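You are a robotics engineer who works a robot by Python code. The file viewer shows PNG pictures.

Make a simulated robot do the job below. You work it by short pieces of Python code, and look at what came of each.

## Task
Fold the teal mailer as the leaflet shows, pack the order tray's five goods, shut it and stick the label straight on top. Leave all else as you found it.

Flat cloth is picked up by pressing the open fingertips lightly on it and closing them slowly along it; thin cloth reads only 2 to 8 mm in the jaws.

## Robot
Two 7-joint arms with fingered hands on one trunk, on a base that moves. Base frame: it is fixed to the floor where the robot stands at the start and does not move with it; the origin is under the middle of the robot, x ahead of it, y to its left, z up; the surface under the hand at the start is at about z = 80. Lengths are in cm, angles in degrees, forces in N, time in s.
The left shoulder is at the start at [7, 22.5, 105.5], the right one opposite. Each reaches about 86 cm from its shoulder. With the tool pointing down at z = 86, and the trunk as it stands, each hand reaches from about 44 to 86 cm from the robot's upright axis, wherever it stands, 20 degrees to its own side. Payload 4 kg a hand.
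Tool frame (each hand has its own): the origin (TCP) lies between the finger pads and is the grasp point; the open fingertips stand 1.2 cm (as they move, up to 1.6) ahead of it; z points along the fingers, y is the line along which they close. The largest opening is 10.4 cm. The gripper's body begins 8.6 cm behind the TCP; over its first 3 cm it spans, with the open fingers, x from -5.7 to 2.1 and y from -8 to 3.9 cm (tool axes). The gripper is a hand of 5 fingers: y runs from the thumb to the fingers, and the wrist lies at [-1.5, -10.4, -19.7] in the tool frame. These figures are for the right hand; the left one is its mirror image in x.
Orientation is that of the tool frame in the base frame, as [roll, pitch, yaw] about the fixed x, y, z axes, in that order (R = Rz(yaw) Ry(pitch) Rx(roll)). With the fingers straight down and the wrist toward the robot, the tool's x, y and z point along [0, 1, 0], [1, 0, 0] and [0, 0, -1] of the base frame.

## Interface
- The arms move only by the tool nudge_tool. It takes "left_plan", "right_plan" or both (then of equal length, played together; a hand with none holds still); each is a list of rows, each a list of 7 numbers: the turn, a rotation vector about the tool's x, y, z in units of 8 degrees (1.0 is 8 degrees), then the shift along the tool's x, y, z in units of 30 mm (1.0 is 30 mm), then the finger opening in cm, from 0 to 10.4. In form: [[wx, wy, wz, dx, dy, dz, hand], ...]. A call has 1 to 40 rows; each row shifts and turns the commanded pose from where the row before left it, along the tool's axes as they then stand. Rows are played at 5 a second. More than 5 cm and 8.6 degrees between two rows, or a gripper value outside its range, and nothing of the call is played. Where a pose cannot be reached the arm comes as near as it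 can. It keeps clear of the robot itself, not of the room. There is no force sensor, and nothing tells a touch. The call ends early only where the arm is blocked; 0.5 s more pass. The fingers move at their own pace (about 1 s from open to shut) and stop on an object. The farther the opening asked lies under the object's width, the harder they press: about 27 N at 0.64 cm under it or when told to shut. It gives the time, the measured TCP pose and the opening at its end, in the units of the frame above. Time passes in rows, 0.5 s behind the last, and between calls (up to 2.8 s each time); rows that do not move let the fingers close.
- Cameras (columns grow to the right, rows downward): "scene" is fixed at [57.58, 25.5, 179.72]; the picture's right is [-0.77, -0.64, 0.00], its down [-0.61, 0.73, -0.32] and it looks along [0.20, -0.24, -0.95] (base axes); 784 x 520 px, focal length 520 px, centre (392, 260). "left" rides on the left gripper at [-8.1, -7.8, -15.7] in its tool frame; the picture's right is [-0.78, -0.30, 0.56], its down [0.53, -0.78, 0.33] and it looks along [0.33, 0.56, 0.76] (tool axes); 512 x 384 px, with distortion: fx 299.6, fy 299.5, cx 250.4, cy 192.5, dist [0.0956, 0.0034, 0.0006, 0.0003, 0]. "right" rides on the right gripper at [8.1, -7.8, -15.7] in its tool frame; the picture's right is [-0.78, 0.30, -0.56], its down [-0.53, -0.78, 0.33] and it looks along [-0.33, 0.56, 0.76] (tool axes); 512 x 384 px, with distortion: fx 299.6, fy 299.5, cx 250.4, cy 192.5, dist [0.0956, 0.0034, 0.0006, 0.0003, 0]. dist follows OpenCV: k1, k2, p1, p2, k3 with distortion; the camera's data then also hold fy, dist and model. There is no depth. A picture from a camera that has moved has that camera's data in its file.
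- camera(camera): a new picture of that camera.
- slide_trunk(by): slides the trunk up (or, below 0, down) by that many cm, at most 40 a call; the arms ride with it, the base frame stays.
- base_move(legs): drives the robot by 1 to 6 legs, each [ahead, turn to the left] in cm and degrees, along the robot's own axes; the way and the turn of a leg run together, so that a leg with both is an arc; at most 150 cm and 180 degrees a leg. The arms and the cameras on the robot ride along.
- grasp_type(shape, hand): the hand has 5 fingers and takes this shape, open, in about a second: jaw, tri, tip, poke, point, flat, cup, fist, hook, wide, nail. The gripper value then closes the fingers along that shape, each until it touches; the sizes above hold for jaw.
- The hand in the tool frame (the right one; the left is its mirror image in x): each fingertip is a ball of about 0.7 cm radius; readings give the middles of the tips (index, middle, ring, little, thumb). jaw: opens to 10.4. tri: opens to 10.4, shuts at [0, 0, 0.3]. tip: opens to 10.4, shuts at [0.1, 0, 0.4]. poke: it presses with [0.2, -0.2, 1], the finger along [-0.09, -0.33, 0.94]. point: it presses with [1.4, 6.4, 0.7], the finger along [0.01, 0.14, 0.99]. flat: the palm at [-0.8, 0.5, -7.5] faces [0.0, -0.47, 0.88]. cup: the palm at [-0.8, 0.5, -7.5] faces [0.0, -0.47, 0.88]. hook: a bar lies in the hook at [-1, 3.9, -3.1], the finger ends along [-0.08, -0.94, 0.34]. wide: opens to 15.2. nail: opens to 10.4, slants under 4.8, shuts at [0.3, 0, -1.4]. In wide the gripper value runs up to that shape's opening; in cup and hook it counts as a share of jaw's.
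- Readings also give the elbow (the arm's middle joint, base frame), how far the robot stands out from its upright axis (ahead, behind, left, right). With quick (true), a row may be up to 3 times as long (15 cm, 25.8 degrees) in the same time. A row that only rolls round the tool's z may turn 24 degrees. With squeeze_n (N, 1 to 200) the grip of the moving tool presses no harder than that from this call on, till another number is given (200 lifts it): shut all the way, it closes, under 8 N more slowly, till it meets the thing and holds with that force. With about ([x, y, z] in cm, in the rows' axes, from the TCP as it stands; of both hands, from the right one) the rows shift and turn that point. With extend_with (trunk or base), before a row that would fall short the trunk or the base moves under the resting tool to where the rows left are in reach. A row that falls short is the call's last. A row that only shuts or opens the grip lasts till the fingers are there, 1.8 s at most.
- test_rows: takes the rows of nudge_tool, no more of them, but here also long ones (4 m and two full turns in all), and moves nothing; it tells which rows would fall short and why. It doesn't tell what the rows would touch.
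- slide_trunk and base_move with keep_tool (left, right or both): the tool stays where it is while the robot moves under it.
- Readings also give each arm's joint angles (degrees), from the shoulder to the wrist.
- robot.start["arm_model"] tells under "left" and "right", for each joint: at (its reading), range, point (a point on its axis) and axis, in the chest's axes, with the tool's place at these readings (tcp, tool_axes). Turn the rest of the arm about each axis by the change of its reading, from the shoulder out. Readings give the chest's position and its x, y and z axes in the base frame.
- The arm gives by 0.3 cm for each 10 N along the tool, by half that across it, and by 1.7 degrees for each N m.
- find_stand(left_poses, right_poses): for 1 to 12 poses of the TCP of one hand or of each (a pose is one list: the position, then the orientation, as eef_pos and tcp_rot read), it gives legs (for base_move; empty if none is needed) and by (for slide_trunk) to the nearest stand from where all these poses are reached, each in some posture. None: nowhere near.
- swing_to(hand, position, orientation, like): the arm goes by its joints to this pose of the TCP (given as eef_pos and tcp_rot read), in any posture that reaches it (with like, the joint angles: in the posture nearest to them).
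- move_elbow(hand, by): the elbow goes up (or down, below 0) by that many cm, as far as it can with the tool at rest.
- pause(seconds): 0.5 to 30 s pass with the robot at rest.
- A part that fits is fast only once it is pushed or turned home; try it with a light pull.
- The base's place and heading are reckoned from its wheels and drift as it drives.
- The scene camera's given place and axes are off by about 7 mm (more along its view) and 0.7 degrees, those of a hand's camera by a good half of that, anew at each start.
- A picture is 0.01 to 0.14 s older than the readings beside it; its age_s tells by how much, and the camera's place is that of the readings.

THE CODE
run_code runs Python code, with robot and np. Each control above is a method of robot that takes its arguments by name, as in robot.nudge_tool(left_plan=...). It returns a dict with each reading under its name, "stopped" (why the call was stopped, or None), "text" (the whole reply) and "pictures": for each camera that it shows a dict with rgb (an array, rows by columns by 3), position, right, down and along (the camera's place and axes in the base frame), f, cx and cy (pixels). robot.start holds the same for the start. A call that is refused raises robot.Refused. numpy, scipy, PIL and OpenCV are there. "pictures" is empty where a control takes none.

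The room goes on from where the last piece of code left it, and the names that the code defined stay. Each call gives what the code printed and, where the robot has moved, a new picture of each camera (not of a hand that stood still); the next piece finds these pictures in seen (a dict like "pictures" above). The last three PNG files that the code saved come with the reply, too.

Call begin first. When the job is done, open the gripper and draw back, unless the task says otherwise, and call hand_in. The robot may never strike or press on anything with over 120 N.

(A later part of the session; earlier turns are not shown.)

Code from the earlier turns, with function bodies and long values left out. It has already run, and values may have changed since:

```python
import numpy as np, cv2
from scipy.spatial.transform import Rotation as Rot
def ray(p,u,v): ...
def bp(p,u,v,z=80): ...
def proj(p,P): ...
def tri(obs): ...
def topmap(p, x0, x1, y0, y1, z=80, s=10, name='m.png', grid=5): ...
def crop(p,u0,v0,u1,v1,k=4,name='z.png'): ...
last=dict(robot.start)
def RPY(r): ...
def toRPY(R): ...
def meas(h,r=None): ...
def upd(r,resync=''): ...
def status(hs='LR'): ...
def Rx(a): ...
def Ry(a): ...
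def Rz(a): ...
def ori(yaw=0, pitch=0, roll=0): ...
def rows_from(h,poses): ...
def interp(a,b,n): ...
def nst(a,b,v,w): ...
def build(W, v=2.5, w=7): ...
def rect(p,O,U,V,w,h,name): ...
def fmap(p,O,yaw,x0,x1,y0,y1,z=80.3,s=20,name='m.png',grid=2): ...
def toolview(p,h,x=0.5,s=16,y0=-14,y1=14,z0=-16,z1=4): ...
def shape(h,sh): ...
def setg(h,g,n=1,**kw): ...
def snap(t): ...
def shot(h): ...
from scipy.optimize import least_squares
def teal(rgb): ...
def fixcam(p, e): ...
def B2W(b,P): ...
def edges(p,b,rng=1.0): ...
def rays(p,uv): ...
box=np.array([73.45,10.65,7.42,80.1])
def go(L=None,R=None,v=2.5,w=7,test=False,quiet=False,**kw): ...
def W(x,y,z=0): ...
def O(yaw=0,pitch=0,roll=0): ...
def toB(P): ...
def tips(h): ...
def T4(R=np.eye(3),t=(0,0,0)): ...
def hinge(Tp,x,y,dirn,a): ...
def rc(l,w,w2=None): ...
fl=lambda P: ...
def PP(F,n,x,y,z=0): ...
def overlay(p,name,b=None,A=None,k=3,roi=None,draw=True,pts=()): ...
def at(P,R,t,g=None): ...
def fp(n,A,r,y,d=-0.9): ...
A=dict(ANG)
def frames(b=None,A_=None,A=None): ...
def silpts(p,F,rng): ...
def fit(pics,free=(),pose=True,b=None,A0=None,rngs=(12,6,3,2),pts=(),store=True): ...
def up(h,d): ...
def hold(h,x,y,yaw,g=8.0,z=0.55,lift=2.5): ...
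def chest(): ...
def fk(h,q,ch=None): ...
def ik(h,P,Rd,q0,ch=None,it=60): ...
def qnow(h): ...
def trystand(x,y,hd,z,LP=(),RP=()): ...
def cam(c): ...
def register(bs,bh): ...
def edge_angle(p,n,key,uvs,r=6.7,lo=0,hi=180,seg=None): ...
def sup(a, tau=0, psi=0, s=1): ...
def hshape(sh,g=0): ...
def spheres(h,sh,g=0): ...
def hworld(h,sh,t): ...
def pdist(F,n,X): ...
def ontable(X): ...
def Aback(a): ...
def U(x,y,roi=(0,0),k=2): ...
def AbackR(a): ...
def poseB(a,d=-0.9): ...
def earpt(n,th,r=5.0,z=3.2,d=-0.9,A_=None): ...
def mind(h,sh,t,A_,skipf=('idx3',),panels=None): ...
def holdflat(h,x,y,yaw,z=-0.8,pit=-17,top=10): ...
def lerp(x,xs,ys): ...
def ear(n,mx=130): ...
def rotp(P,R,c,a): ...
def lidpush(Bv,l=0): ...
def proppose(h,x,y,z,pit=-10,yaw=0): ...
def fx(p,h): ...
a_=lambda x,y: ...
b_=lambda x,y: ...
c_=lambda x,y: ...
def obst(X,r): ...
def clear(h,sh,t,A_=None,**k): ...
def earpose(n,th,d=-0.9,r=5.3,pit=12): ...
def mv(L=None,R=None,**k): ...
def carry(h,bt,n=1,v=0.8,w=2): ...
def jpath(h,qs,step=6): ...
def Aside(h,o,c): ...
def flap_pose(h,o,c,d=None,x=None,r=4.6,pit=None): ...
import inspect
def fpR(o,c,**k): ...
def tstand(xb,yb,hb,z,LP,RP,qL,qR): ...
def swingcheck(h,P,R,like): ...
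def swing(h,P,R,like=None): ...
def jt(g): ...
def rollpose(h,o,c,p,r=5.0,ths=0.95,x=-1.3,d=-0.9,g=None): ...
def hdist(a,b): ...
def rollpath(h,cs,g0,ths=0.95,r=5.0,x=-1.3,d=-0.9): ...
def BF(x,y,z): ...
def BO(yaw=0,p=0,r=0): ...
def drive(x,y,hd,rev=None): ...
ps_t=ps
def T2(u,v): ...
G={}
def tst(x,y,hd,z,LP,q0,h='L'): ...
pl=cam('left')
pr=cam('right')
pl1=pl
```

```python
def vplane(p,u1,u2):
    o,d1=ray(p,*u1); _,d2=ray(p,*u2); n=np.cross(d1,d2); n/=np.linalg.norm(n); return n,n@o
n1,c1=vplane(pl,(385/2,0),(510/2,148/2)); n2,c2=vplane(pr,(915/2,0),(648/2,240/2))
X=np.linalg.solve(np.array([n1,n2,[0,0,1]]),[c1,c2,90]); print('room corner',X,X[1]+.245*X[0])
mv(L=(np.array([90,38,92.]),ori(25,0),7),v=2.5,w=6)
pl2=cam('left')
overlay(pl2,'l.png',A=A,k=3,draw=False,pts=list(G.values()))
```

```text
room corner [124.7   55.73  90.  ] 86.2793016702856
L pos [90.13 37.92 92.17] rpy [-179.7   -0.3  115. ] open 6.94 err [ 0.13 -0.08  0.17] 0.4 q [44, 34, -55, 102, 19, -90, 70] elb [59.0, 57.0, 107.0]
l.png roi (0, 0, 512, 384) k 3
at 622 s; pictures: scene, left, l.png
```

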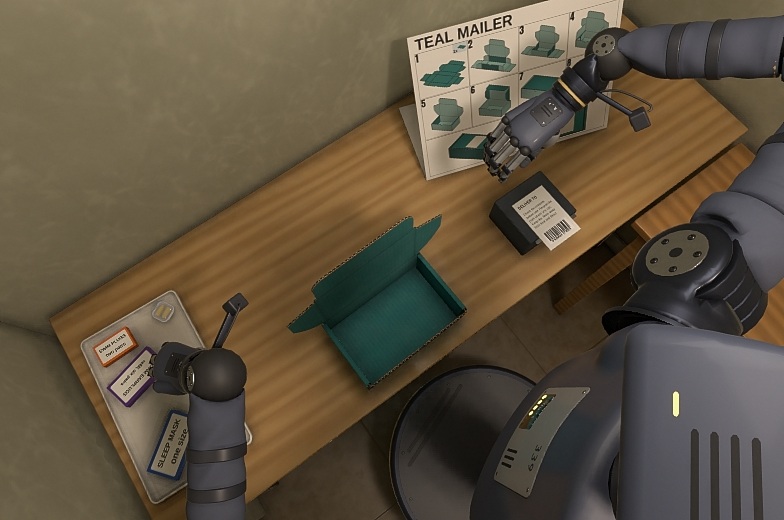

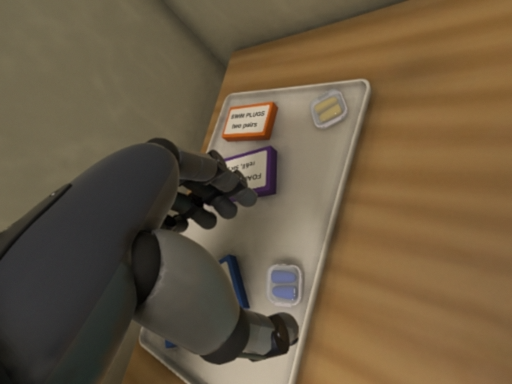

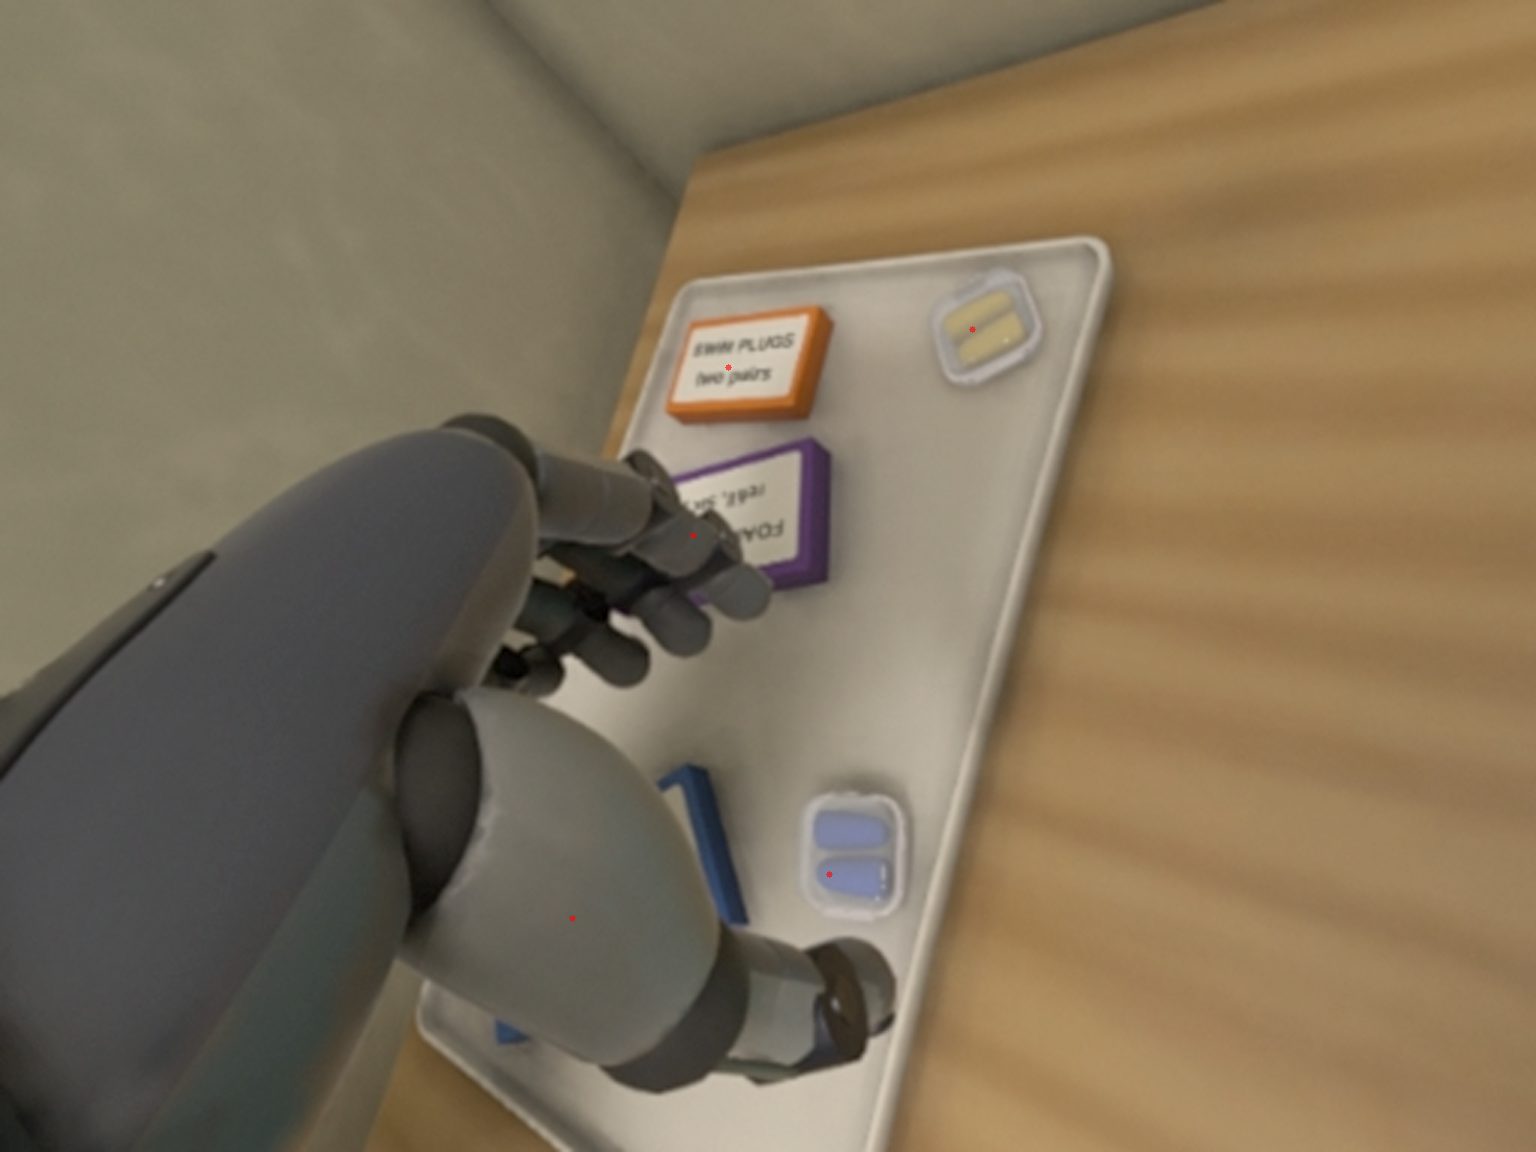

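```python
def UU(x,y,k): return np.array([(x+.5)/k-.5,(y+.5)/k-.5])
S=lambda u,v:(ps_t,np.array(T2(u,v)),0.7); L1=lambda u,v:(pl1,UU(u,v,2),1); L2=lambda u,v:(pl2,UU(u,v,3),1)
# key: (far=+1, left=+1, top=1)
OBS={'foam':{(1,-1,1):[S(410,383),L1(634,220),L2(812,438)],(-1,-1,1):[S(503,472),L2(812,568)],(-1,-1,0):[S(520,478),L1(655,286),L2(829,582)],(1,-1,0):[L2(830,457)],(-1,1,1):[S(305,682),L1(529,323)],(1,1,1):[S(210,590),L1(521,274)],(-1,1,0):[L1(536,335)]},
'swim':{(1,-1,1):[S(303,282),L1(621,160),L2(818,305)],(-1,-1,1):[L2(797,408),S(355,378)],(-1,-1,0):[L2(810,419),L1(624,215)],(1,-1,0):[L2(833,323)],(-1,1,1):[L2(666,409),L1(539,226),S(193,483)],(1,1,1):[L2(688,322),L1(543,186),S(138,388)],(-1,1,0):[L2(681,423)]},
'mask':{(1,-1,1):[S(530,698),L1(598,388),L2(689,765)],(-1,-1,1):[S(672,737)],(-1,-1,0):[S(686,740),L1(651,452),L2(748,922)],(1,-1,0):[L2(708,770)],(-1,1,1):[S(557,1050),L1(522,545)],(1,1,1):[S(410,1003),L1(487,482)]}}
def corner(p,k,z0): return Rz(p[2])@[k[0]*p[3]/2,k[1]*p[4]/2,0]+[p[0],p[1],z0+k[2]*p[5]]
names=list(OBS); x0=np.r_[100.8,48.1,0,5.1,9.7,2, 108,47,-15,4.4,6.7,1.5, 86.8,52,24,5.5,10.7,1.5, 80.3, 0,0]
def res(x):
    r=[]
    for i,n in enumerate(names):
        for k,ob in OBS[n].items():
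            for p,uv,w in ob: r.append((proj(p,corner(x[6*i:6*i+6],k,x[18])+(np.r_[x[19:21],0] if p is ps_t else 0))-uv)*w)
    return np.concatenate(r+[[(x[18]-80.3)*5]])
sol=least_squares(res,x0,loss='soft_l1'); GI={n:sol.x[6*i:6*i+6] for i,n in enumerate(names)}; print(GI,sol.x[18:],np.sqrt(np.mean(sol.fun**2)))
def tri_(obs,off):
    f=lambda X:np.concatenate([(proj(p,X+(np.r_[off,0] if p is ps_t else 0))-uv)*w for p,uv,w in obs]); s=least_squares(f,[95,40,81]); return s.x,np.abs(s.fun).max()
for n,ob in (('blue',[S(721,608),L1(707,398),L2(853,855)]),('yel',[S(490,208),L1(718,150),L2(985,328)])):
    G[n],e=tri_(ob,sol.x[19:21]); print(n,G[n],e)
print('rim',tri_([S(535,105),L1(772,101),L2(1097,245)],sol.x[19:21]))
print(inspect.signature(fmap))
```

```text
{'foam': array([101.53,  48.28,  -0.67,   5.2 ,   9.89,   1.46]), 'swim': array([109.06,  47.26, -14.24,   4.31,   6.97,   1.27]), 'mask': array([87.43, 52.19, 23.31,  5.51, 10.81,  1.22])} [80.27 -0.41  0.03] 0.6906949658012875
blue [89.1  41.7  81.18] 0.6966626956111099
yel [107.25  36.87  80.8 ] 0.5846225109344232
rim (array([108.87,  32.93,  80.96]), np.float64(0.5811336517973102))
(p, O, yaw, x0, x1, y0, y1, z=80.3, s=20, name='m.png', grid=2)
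at 622 s; pictures: none, as the robot has not moved
```

```python
def gpose(c,yaw,z,g,ox=0.5,p=0):
    R=ori(yaw,p); return (np.array([c[0],c[1],z])-R@[ox,0,0],R,g)
PK={'mask':(GI['mask'][:2],23.3,5.5),'foam':(GI['foam'][:2],-0.7,5.2),'swim':(GI['swim'][:2],-14.2,4.3),'blue':(G['blue'][:2],-3,3.3),'yel':(G['yel'][:2],20,3.3)}
for n,(c,y,w) in PK.items():
    t=gpose(c,y,81.5,w); q,e,pts=ik('L',t[0],t[1],np.array(qnow('L'))); print(n,'%.1f'%e,np.round(q),'wall %.0f'%(pts[3][1]+.245*pts[3][0]))
for y in (-4.0,3.0):
    t=gpose(W(0.7,y),box[2]-90,81.5,6.3); q,e,pts=ik('L',t[0],t[1],np.array([38,40,-61,97,82,-63,-58.])); print(y,'%.1f'%e,np.round(q),np.round(pts[3]),mind('L','jaw',t,A,skipf=(),panels=['F','B','lid','iL','iR','rL','rR','wL']))
t=gpose(PK['mask'][0],23.3,86,7.3)
mv(L=[(t[0]+[0,0,4],t[1],7.3),t],v=2,w=6)
pl=cam('left'); overlay(pl,'l.png',A=A,k=2,draw=False,pts=[corner(GI['mask'],(a,b,1),80.27) for a in (1,-1) for b in (1,-1)])
```

```text
mask 0.0 [ 32.  49. -53.  93.  21. -61.  66.] wall 76
foam 0.0 [ 51.  31. -60.  54.  46. -41.  21.] wall 70
swim 1.7 [ 64.  11. -58.   9.  81. -33. -35.] wall 62
blue 0.0 [ 37.  43. -61.  92.  28. -52.  46.] wall 74
yel 0.0 [ 60.   3. -58.  25.  22. -46.  50.] wall 57
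-4.0 0.0 [ 39.  11. -74.  90.  64. -63. -42.] [ 60.  44. 102.] (np.float64(0.0), 'iR:mid1')
3.0 0.0 [ 39.  21. -71.  94.  70. -63. -48.] [ 59.  50. 103.] (np.float64(0.8), 'lid:palm')
L pos [87.8  51.87 85.82] rpy [-179.8    0.3  113.5] open 7.13 err [ 0.17  0.14 -0.18] 0.4 q [33, 51, -50, 98, 24, -66, 64] elb [50.0, 64.0, 109.0]
l.png roi (0, 0, 512, 384) k 2
at 624 s; pictures: scene, left, l.png
```

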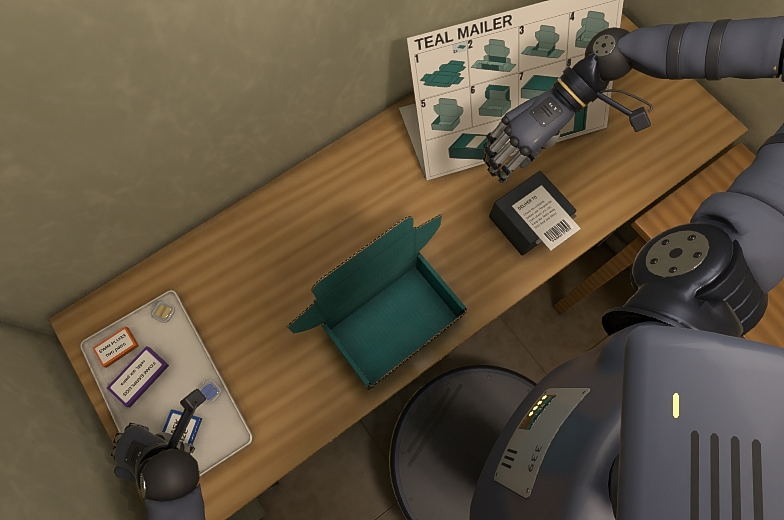

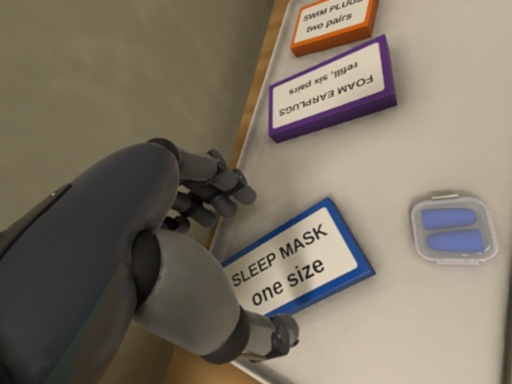

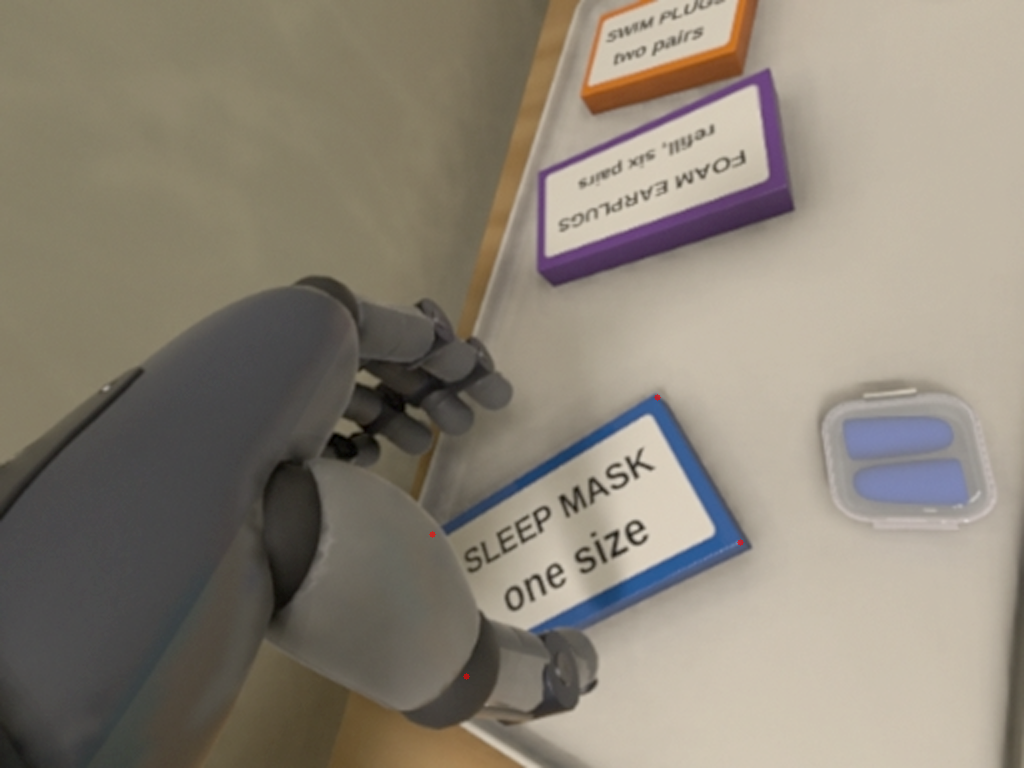

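```python
def pick(n,z=81.5,sq=10,gap=1.8,ox=0.5,p=0):
    c,y,w=PK[n]; t=gpose(c,y,z,w+gap,ox,p)
    mv(L=[(t[0]+[0,0,1.5],t[1],t[2]),t],v=0.9,quiet=True); status('L')
    go(L=[(None,None,w+0.4),(None,None,0.0)],squeeze_n=sq); 
    mv(L=[up('L',1.0),up('L',4)],v=0.9)
pick('mask')
pl=cam('left'); overlay(pl,'l.png',A=A,k=2,draw=False)
```

```text
L pos [87.63 51.8  81.53] rpy [179.9   0.2 113.4] open 7.14 err [0.   0.07 0.03] 0.2 q [31, 49, -52, 93, 20, -61, 66] elb [51.0, 63.0, 108.0]
L pos [87.67 51.79 81.57] rpy [179.8   0.2 113.4] open 5.3 err [0.04 0.06 0.07] 0.3 q [31, 49, -52, 93, 20, -61, 66] elb [51.0, 63.0, 108.0]
L pos [87.77 51.77 85.44] rpy [180.    0.3 113.5] open 5.3 err [ 0.14  0.04 -0.06] 0.4 q [33, 51, -51, 98, 24, -66, 64] elb [51.0, 64.0, 109.0]
l.png roi (0, 0, 512, 384) k 2
at 629 s; pictures: scene, left, l.png
```

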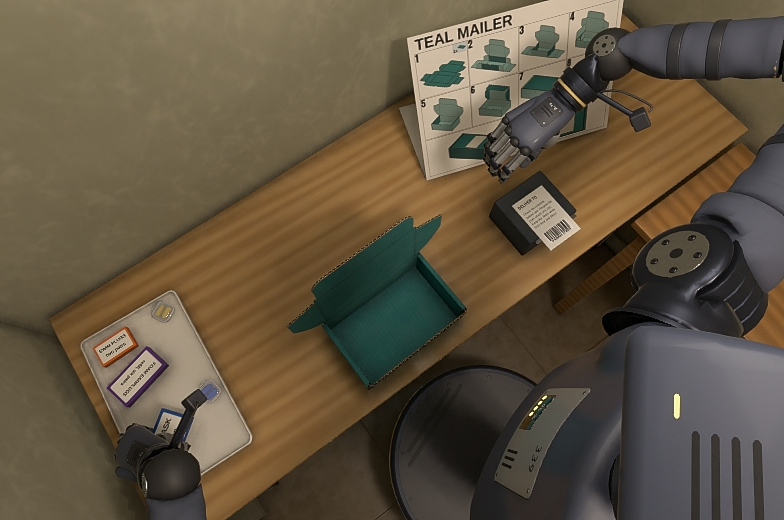

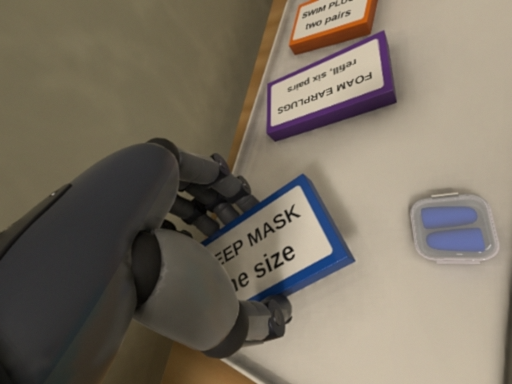

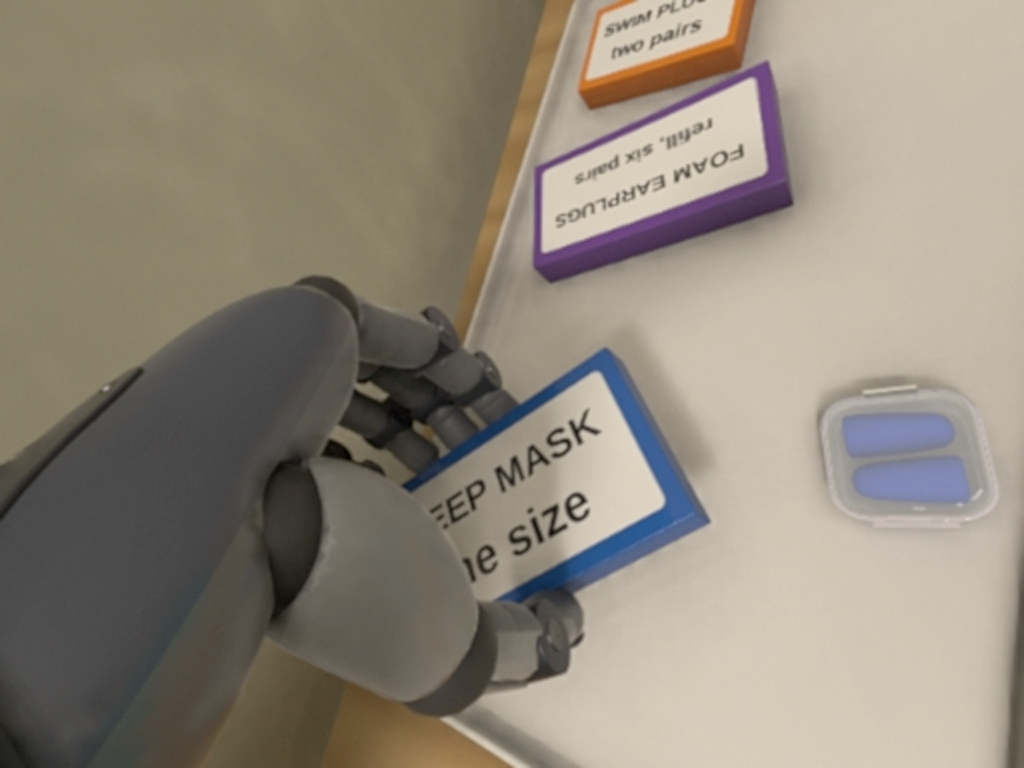

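```python
def inhand(p,pts,dims,x0):
    # pts: list of (kx(far),ky(left),kz, u,v) in 2x picture; kx along tool y, ky along tool x
    c,R=meas('L')
    def P(x,k): return c+R@(x[:3]+Rot.from_rotvec(np.radians(x[3:])).as_matrix()@[k[1]*dims[1]/2,k[0]*dims[0]/2,-(k[2]-.5)*dims[2]])
    f=lambda x:np.concatenate([proj(p,P(x,k))-UU(k[3],k[4],2) for k in pts]+[(x-x0)*[2,4,3,.2,.2,.2]])
    s=least_squares(f,np.array(x0,float)); print('in hand',s.x,np.abs(s.fun).max()); return s.x
inhand(pl,[(1,-1,1,606,348),(-1,-1,1,696,511),(-1,-1,0,711,522),(1,-1,0,617,356)],(5.5,10.8,1.22),[0.5,0,0.6,0,0,0])
Rb=O(-90,0)
mv(L=[(np.array([80,44,93.]),ori(0,0)),(W(-5,20,14),O(-45,0)),(W(-2.5,6,13),O(-85,0)),(W(0.0,-3.2,10),Rb)],v=2.2,w=6)
ps=cam('scene'); pl=cam('left'); pr=cam('right')
fit([ps],store=False); fit([pl,pr],store=False)
overlay(pl,'l.png',A=A,k=2); overlay(pr,'r.png',A=A,k=2)
```

```text
in hand [ 0.34 -0.08  0.5  -3.35  0.61  0.08] 1.5359568453149848
L pos [69.98  6.94 90.28] rpy [-179.9    0.   -12.5] open 5.29 err [ 0.3  -0.29  0.03] 0.5 q [52, 14, -78, 101, 71, -65, -29] elb [65.0, 46.0, 107.0]
box [ 70.46  10.24 -13.41  80.25] {} rms 0.49 {'floor': 15, 'F': 16, 'tuck': 14, 'eFR': 5, 'wL': 6, 'wR': 14, 'oL': 1, 'oR': 13, 'rR': 8}
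box [ 70.51   9.96 -13.05  80.25] {} rms 0.50 {'floor': 27, 'F': 57, 'eFR': 9, 'oR': 29, 'rR': 6, 'B': 1, 'tuck': 6, 'wR': 14, 'oL': 5, 'rL': 4}
l.png roi (0, 0, 512, 384) k 2
r.png roi (0, 0, 512, 384) k 2
at 635 s; pictures: scene, left, l.png, r.png
```

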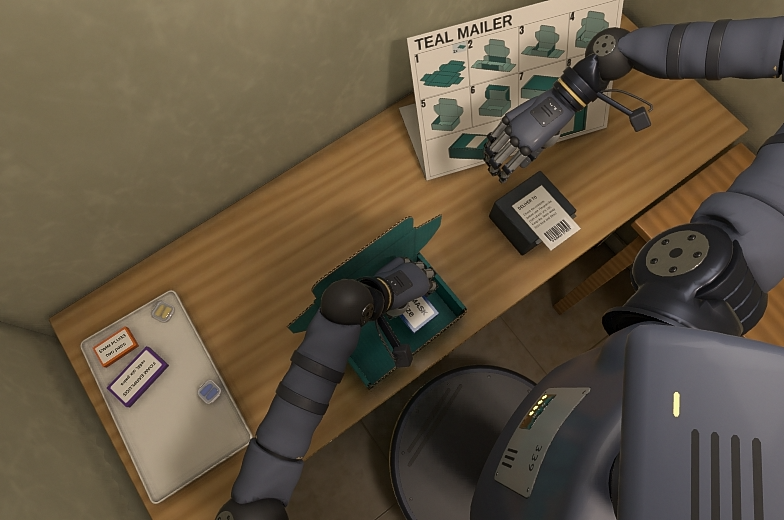

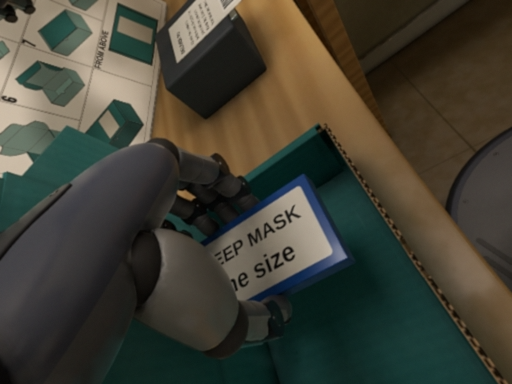

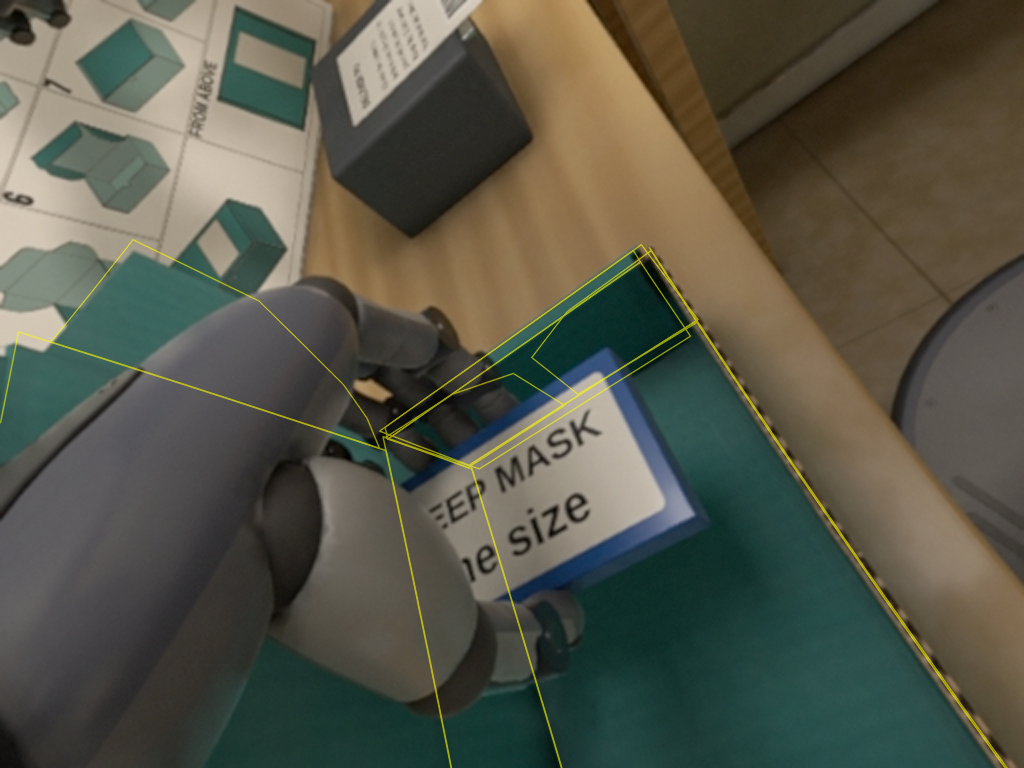

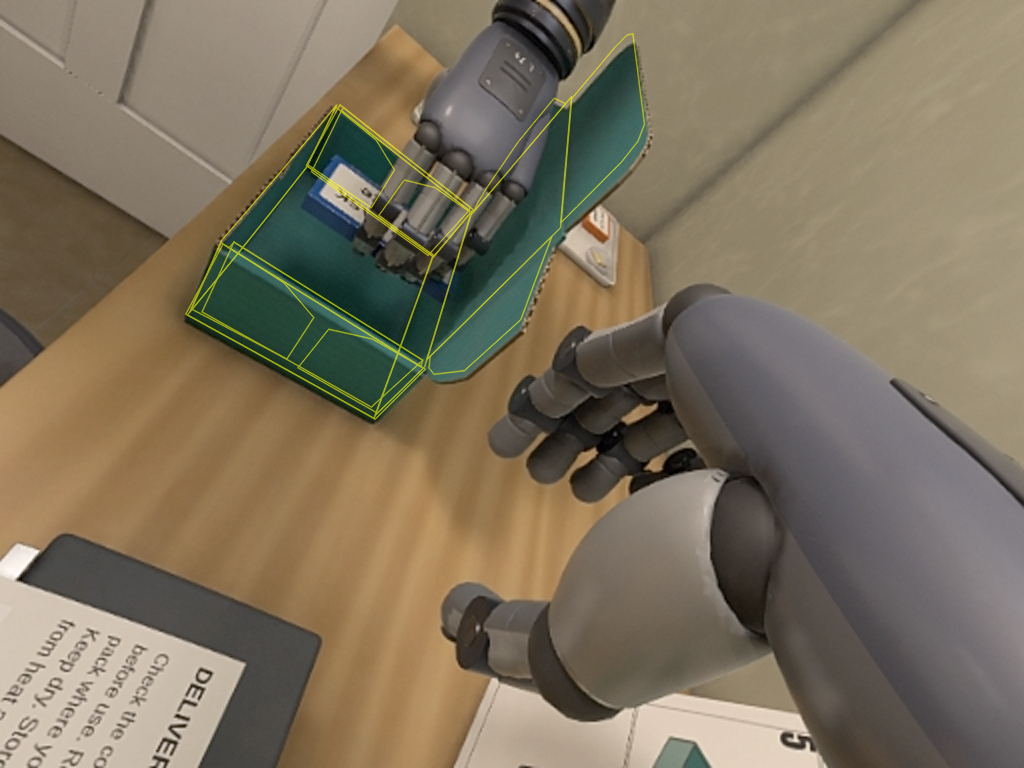

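```python
box[:]=[70.5,10.1,-13.2,80.25]
def place(x,y,z,yaw,w,top=10):
    Rb=O(yaw,0)
    mv(L=[(W(x,y,z+1.5),Rb)],v=1.5,quiet=True); mv(L=[(W(x,y,z),Rb)],v=0.6)
    go(L=[(None,None,w+0.1),(None,None,w+0.5),(None,None,w+0.9),(None,None,w+0.9)],quiet=True)
    mv(L=[(W(x,y,z+2),),(W(x-0.5,y,top),)],v=1.3,quiet=True)
place(0.45,-3.3,1.27,-90,5.5)
pl=cam('left'); overlay(pl,'l.png',A=A,k=2,draw=False)
def totray(n,gap=1.6,p=0,ox=0.5):
    c,y,w=PK[n]; t=gpose(c,y,86,w+gap,ox,p)
    mv(L=[(W(-3,6,13),O(-80,0)),(W(-5,20,14),O(-45,0)),(np.array([82,40,93.]),ori(0,0),w+gap),(t[0]+[0,0,3],t[1]),t],v=3,w=8)
totray('foam',1.2)
pl=cam('left'); overlay(pl,'l2.png',A=A,k=2,draw=False,pts=[corner(GI[n],(a,b,1),80.27) for a in (1,-1) for b in (1,-1) for n in ('foam','swim')])
```

```text
L pos [70.52  6.78 81.5 ] rpy [179.9  -0.2 -12.9] open 5.27 err [ 0.34 -0.   -0.02] 0.4 q [46, 12, -81, 89, 70, -57, -40] elb [62.0, 45.0, 104.0]
l.png roi (0, 0, 512, 384) k 2
L pos [101.58  47.9   85.73] rpy [179.9  -0.1  89.4] open 6.46 err [ 0.06  0.12 -0.27] 0.2 q [51, 32, -54, 61, 44, -49, 20] elb [61.0, 56.0, 110.0]
l2.png roi (0, 0, 512, 384) k 2
at 646 s; pictures: scene, left, l.png, l2.png
```

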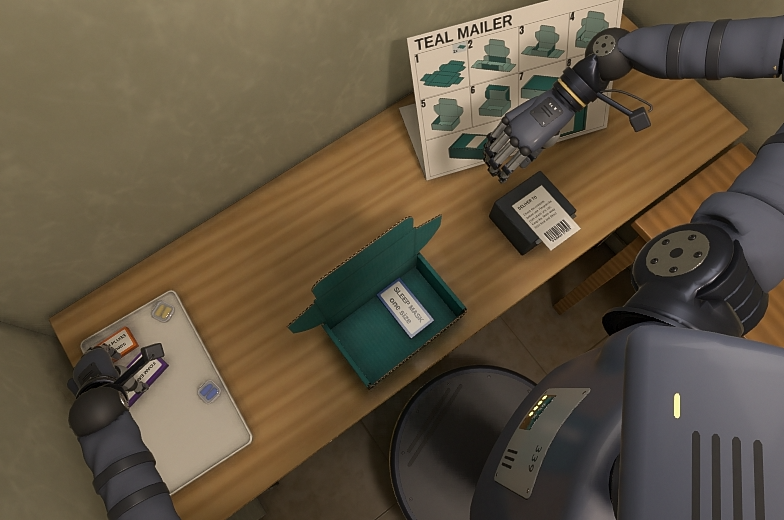

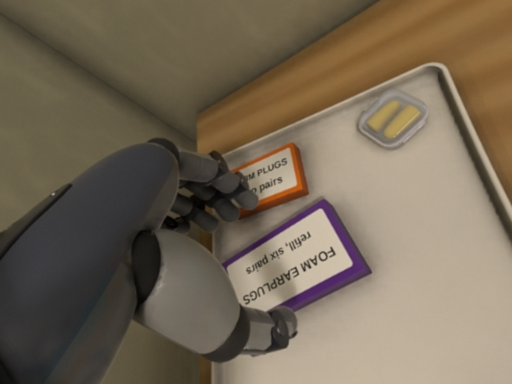

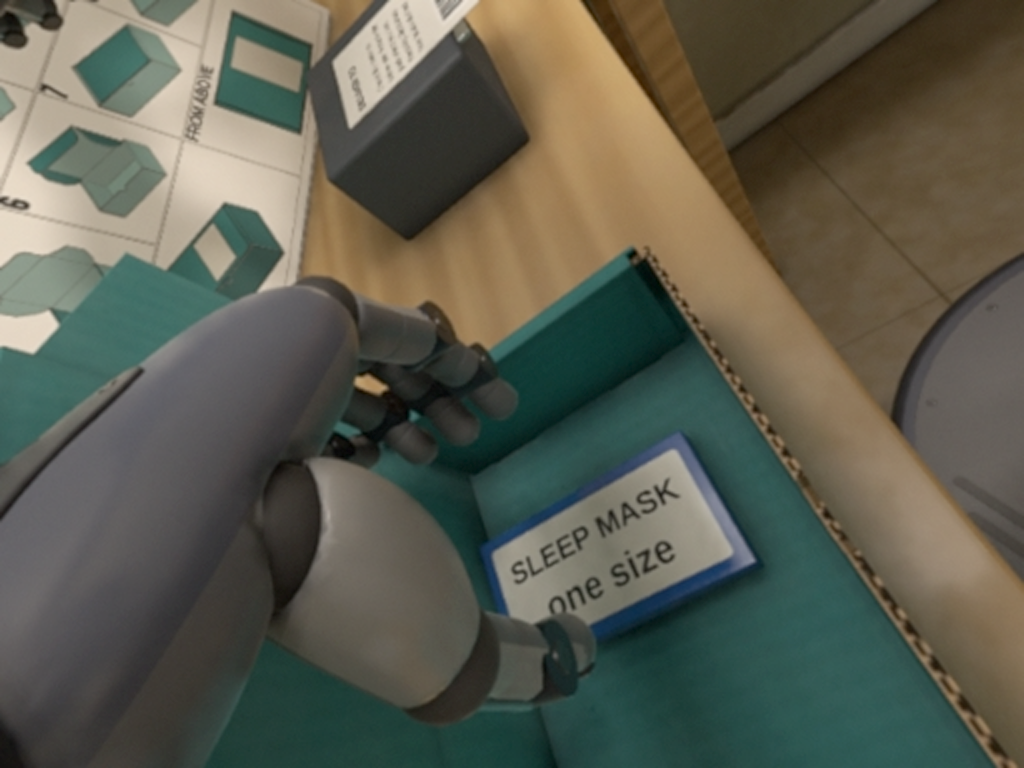

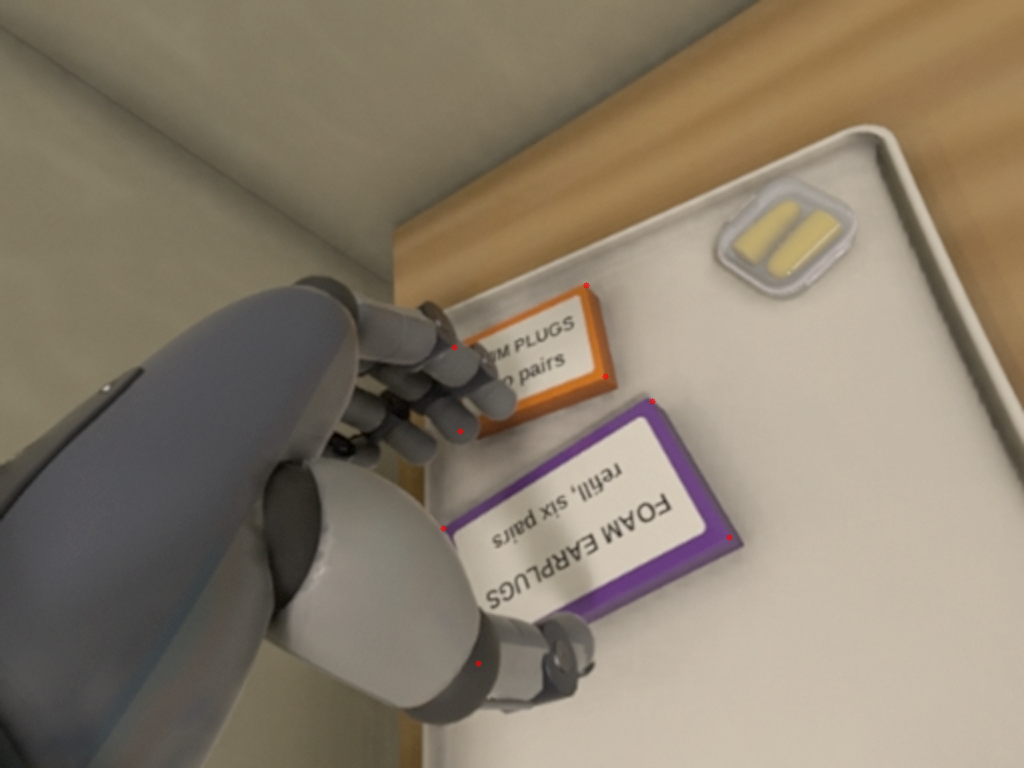

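```python
pick('foam',z=81.6,gap=1.2)
pl=cam('left'); overlay(pl,'l2.png',A=A,k=2,draw=False)
def tobox(x,y,yaw=-90,z=10):
    mv(L=[up('L',3),(np.array([84,40,93.]),ori(-5,0)),(W(-5,20,14),O(-45,0)),(W(-2.5,max(y,5)+1,13),O(max(yaw,-85),0)),(W(x-0.5,y,z),O(yaw,0))],v=2.2,w=6)
if last['left_opening']>4.5: tobox(0.3,4.2)
pl=cam('left'); overlay(pl,'l.png',A=A,k=2,draw=False)
print(mind('L','jaw',(W(0.4,4.2,1.35),O(-90,0),6.1),A,skipf=(),panels=['F','B','lid','iL','iR','rL','rR','wL']))
```

```text
L pos [101.57  47.75  81.57] rpy [179.9  -0.2  89.5] open 6.46 err [ 0.05 -0.03 -0.03] 0.3 q [49, 29, -54, 54, 43, -43, 18] elb [62.0, 55.0, 108.0]
L pos [101.55  47.79  81.59] rpy [179.9  -0.2  89.5] open 5.07 err [ 0.03  0.01 -0.01] 0.3 q [49, 29, -54, 54, 43, -43, 18] elb [62.0, 55.0, 108.0]
L pos [101.62  47.91  85.53] rpy [179.9  -0.2  89.5] open 4.99 err [ 0.1   0.13 -0.07] 0.3 q [51, 32, -53, 61, 44, -49, 20] elb [61.0, 56.0, 109.0]
l2.png roi (0, 0, 512, 384) k 2
L pos [71.53 14.15 90.1 ] rpy [-179.8    0.   -12.9] open 4.99 err [ 0.27 -0.08 -0.15] 0.4 q [52, 25, -75, 105, 77, -65, -37] elb [63.0, 52.0, 108.0]
l.png roi (0, 0, 512, 384) k 2
(np.float64(0.6), 'lid:palm')
at 657 s; pictures: scene, left, l2.png, l.png
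```

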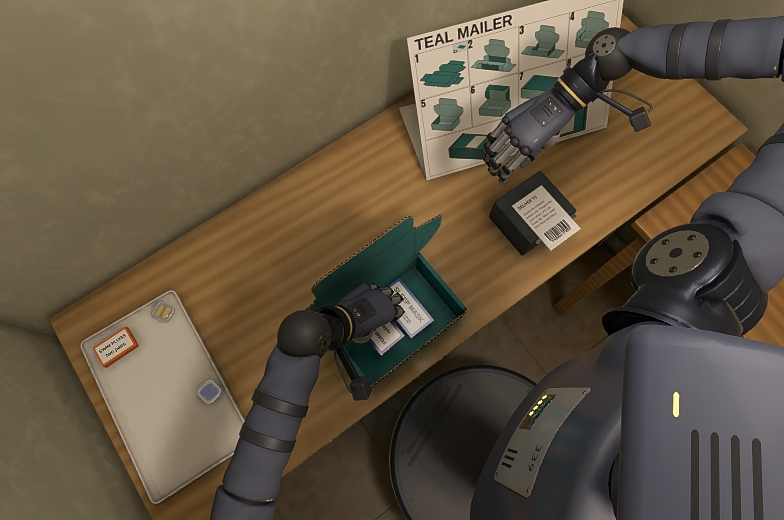

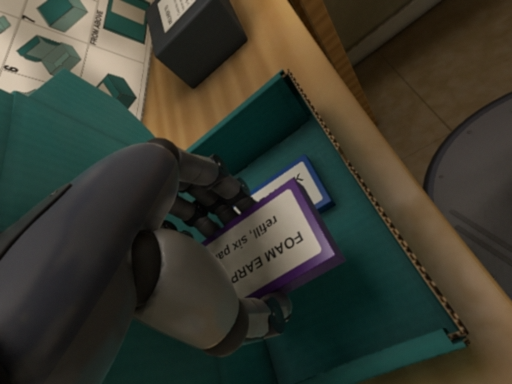

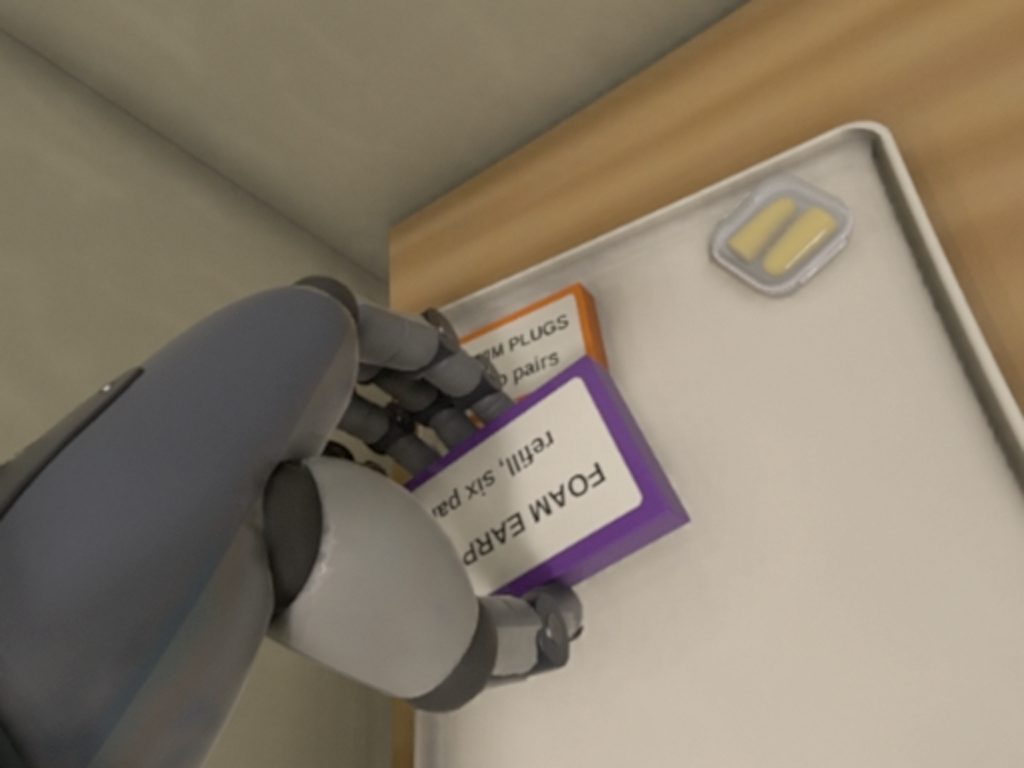

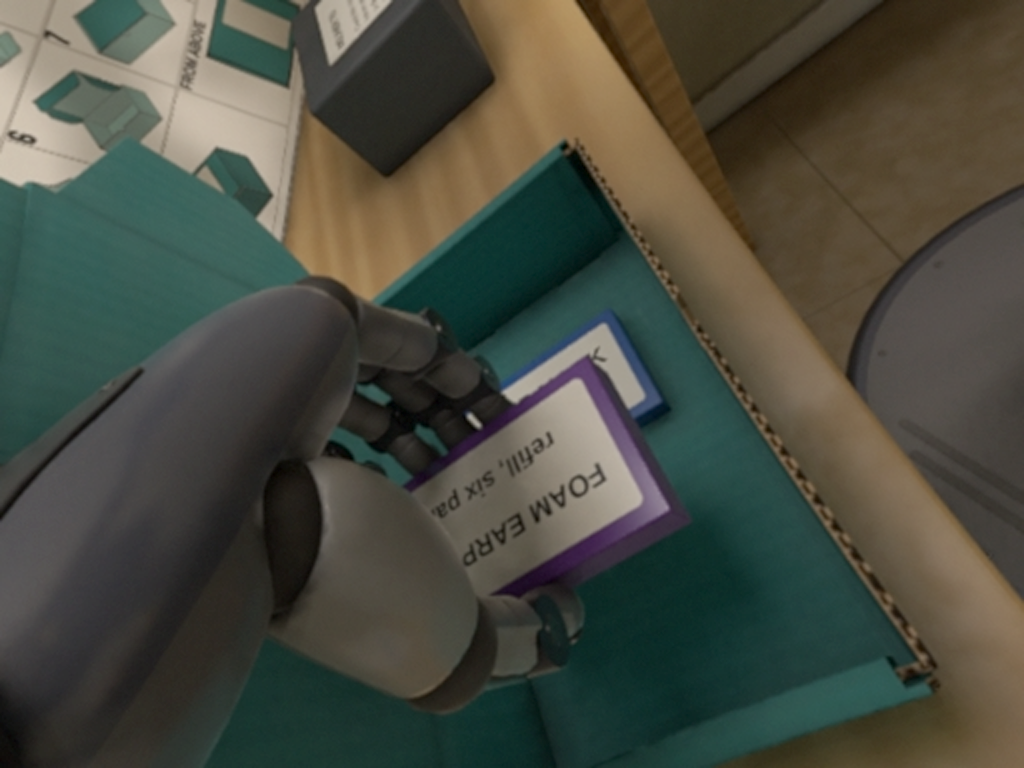

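```python
place(0.2,4.3,1.37,-90,5.1)
pl=cam('left'); overlay(pl,'l.png',A=A,k=2,draw=False)
mv(L=[(W(-3,7,13),O(-80,0)),(W(-5,20,15),O(-45,0)),(np.array([90,40,97.]),ori(-5,0),5.8)],v=3,w=8)
r=upd(robot.slide_trunk(by=-5),'LR'); print(last['chest position']); status()
c,y,w=PK['swim']; t=gpose(c,y,86,w+1.3)
mv(L=[(t[0]+[0,0,3],t[1],t[2]),t],v=2.5)
pl=cam('left'); overlay(pl,'l2.png',A=A,k=2,draw=False,pts=[corner(GI[n],(a,b,1),80.27) for a in (1,-1) for b in (1,-1) for n in ('swim',)]+[G['yel']])
```

```text
L pos [72.02 14.11 81.53] rpy [-179.9   -0.2  -12.8] open 4.99 err [ 0.34 -0.13 -0.09] 0.5 q [46, 23, -78, 94, 76, -58, -47] elb [61.0, 51.0, 105.0]
l.png roi (0, 0, 512, 384) k 2
L pos [90.32 39.98 97.08] rpy [-179.9   -0.3   85.3] open 5.97 err [ 0.32 -0.02  0.08] 0.4 q [50, 46, -54, 105, 41, -72, 41] elb [57.0, 62.0, 112.0]
[33.69, 15.76, 121.63]
L pos [90.43 40.1  91.91] rpy [180.   -0.3  85.2] open 5.97 err [0. 0. 0.] 0.0 q [50, 46, -56, 105, 41, -72, 42] elb [57.0, 63.0, 107.0]
R pos [ 69.1  -20.2   96.18] rpy [165.2   0.3 164.1] open 3.91 err [0. 0. 0.] 0.0 q [38, 108, -68, 113, 157, -50, -102] elb [40.0, -38.0, 129.0]
L pos [108.68  46.44  85.93] rpy [179.8   0.3  76. ] open 5.7 err [-0.25 -0.34 -0.07] 0.4 q [66, 19, -51, 30, 64, -48, -17] elb [68.0, 50.0, 110.0]
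l2.png roi (0, 0, 512, 384) k 2
at 670 s; pictures: scene, right, left, l.png, l2.png
```

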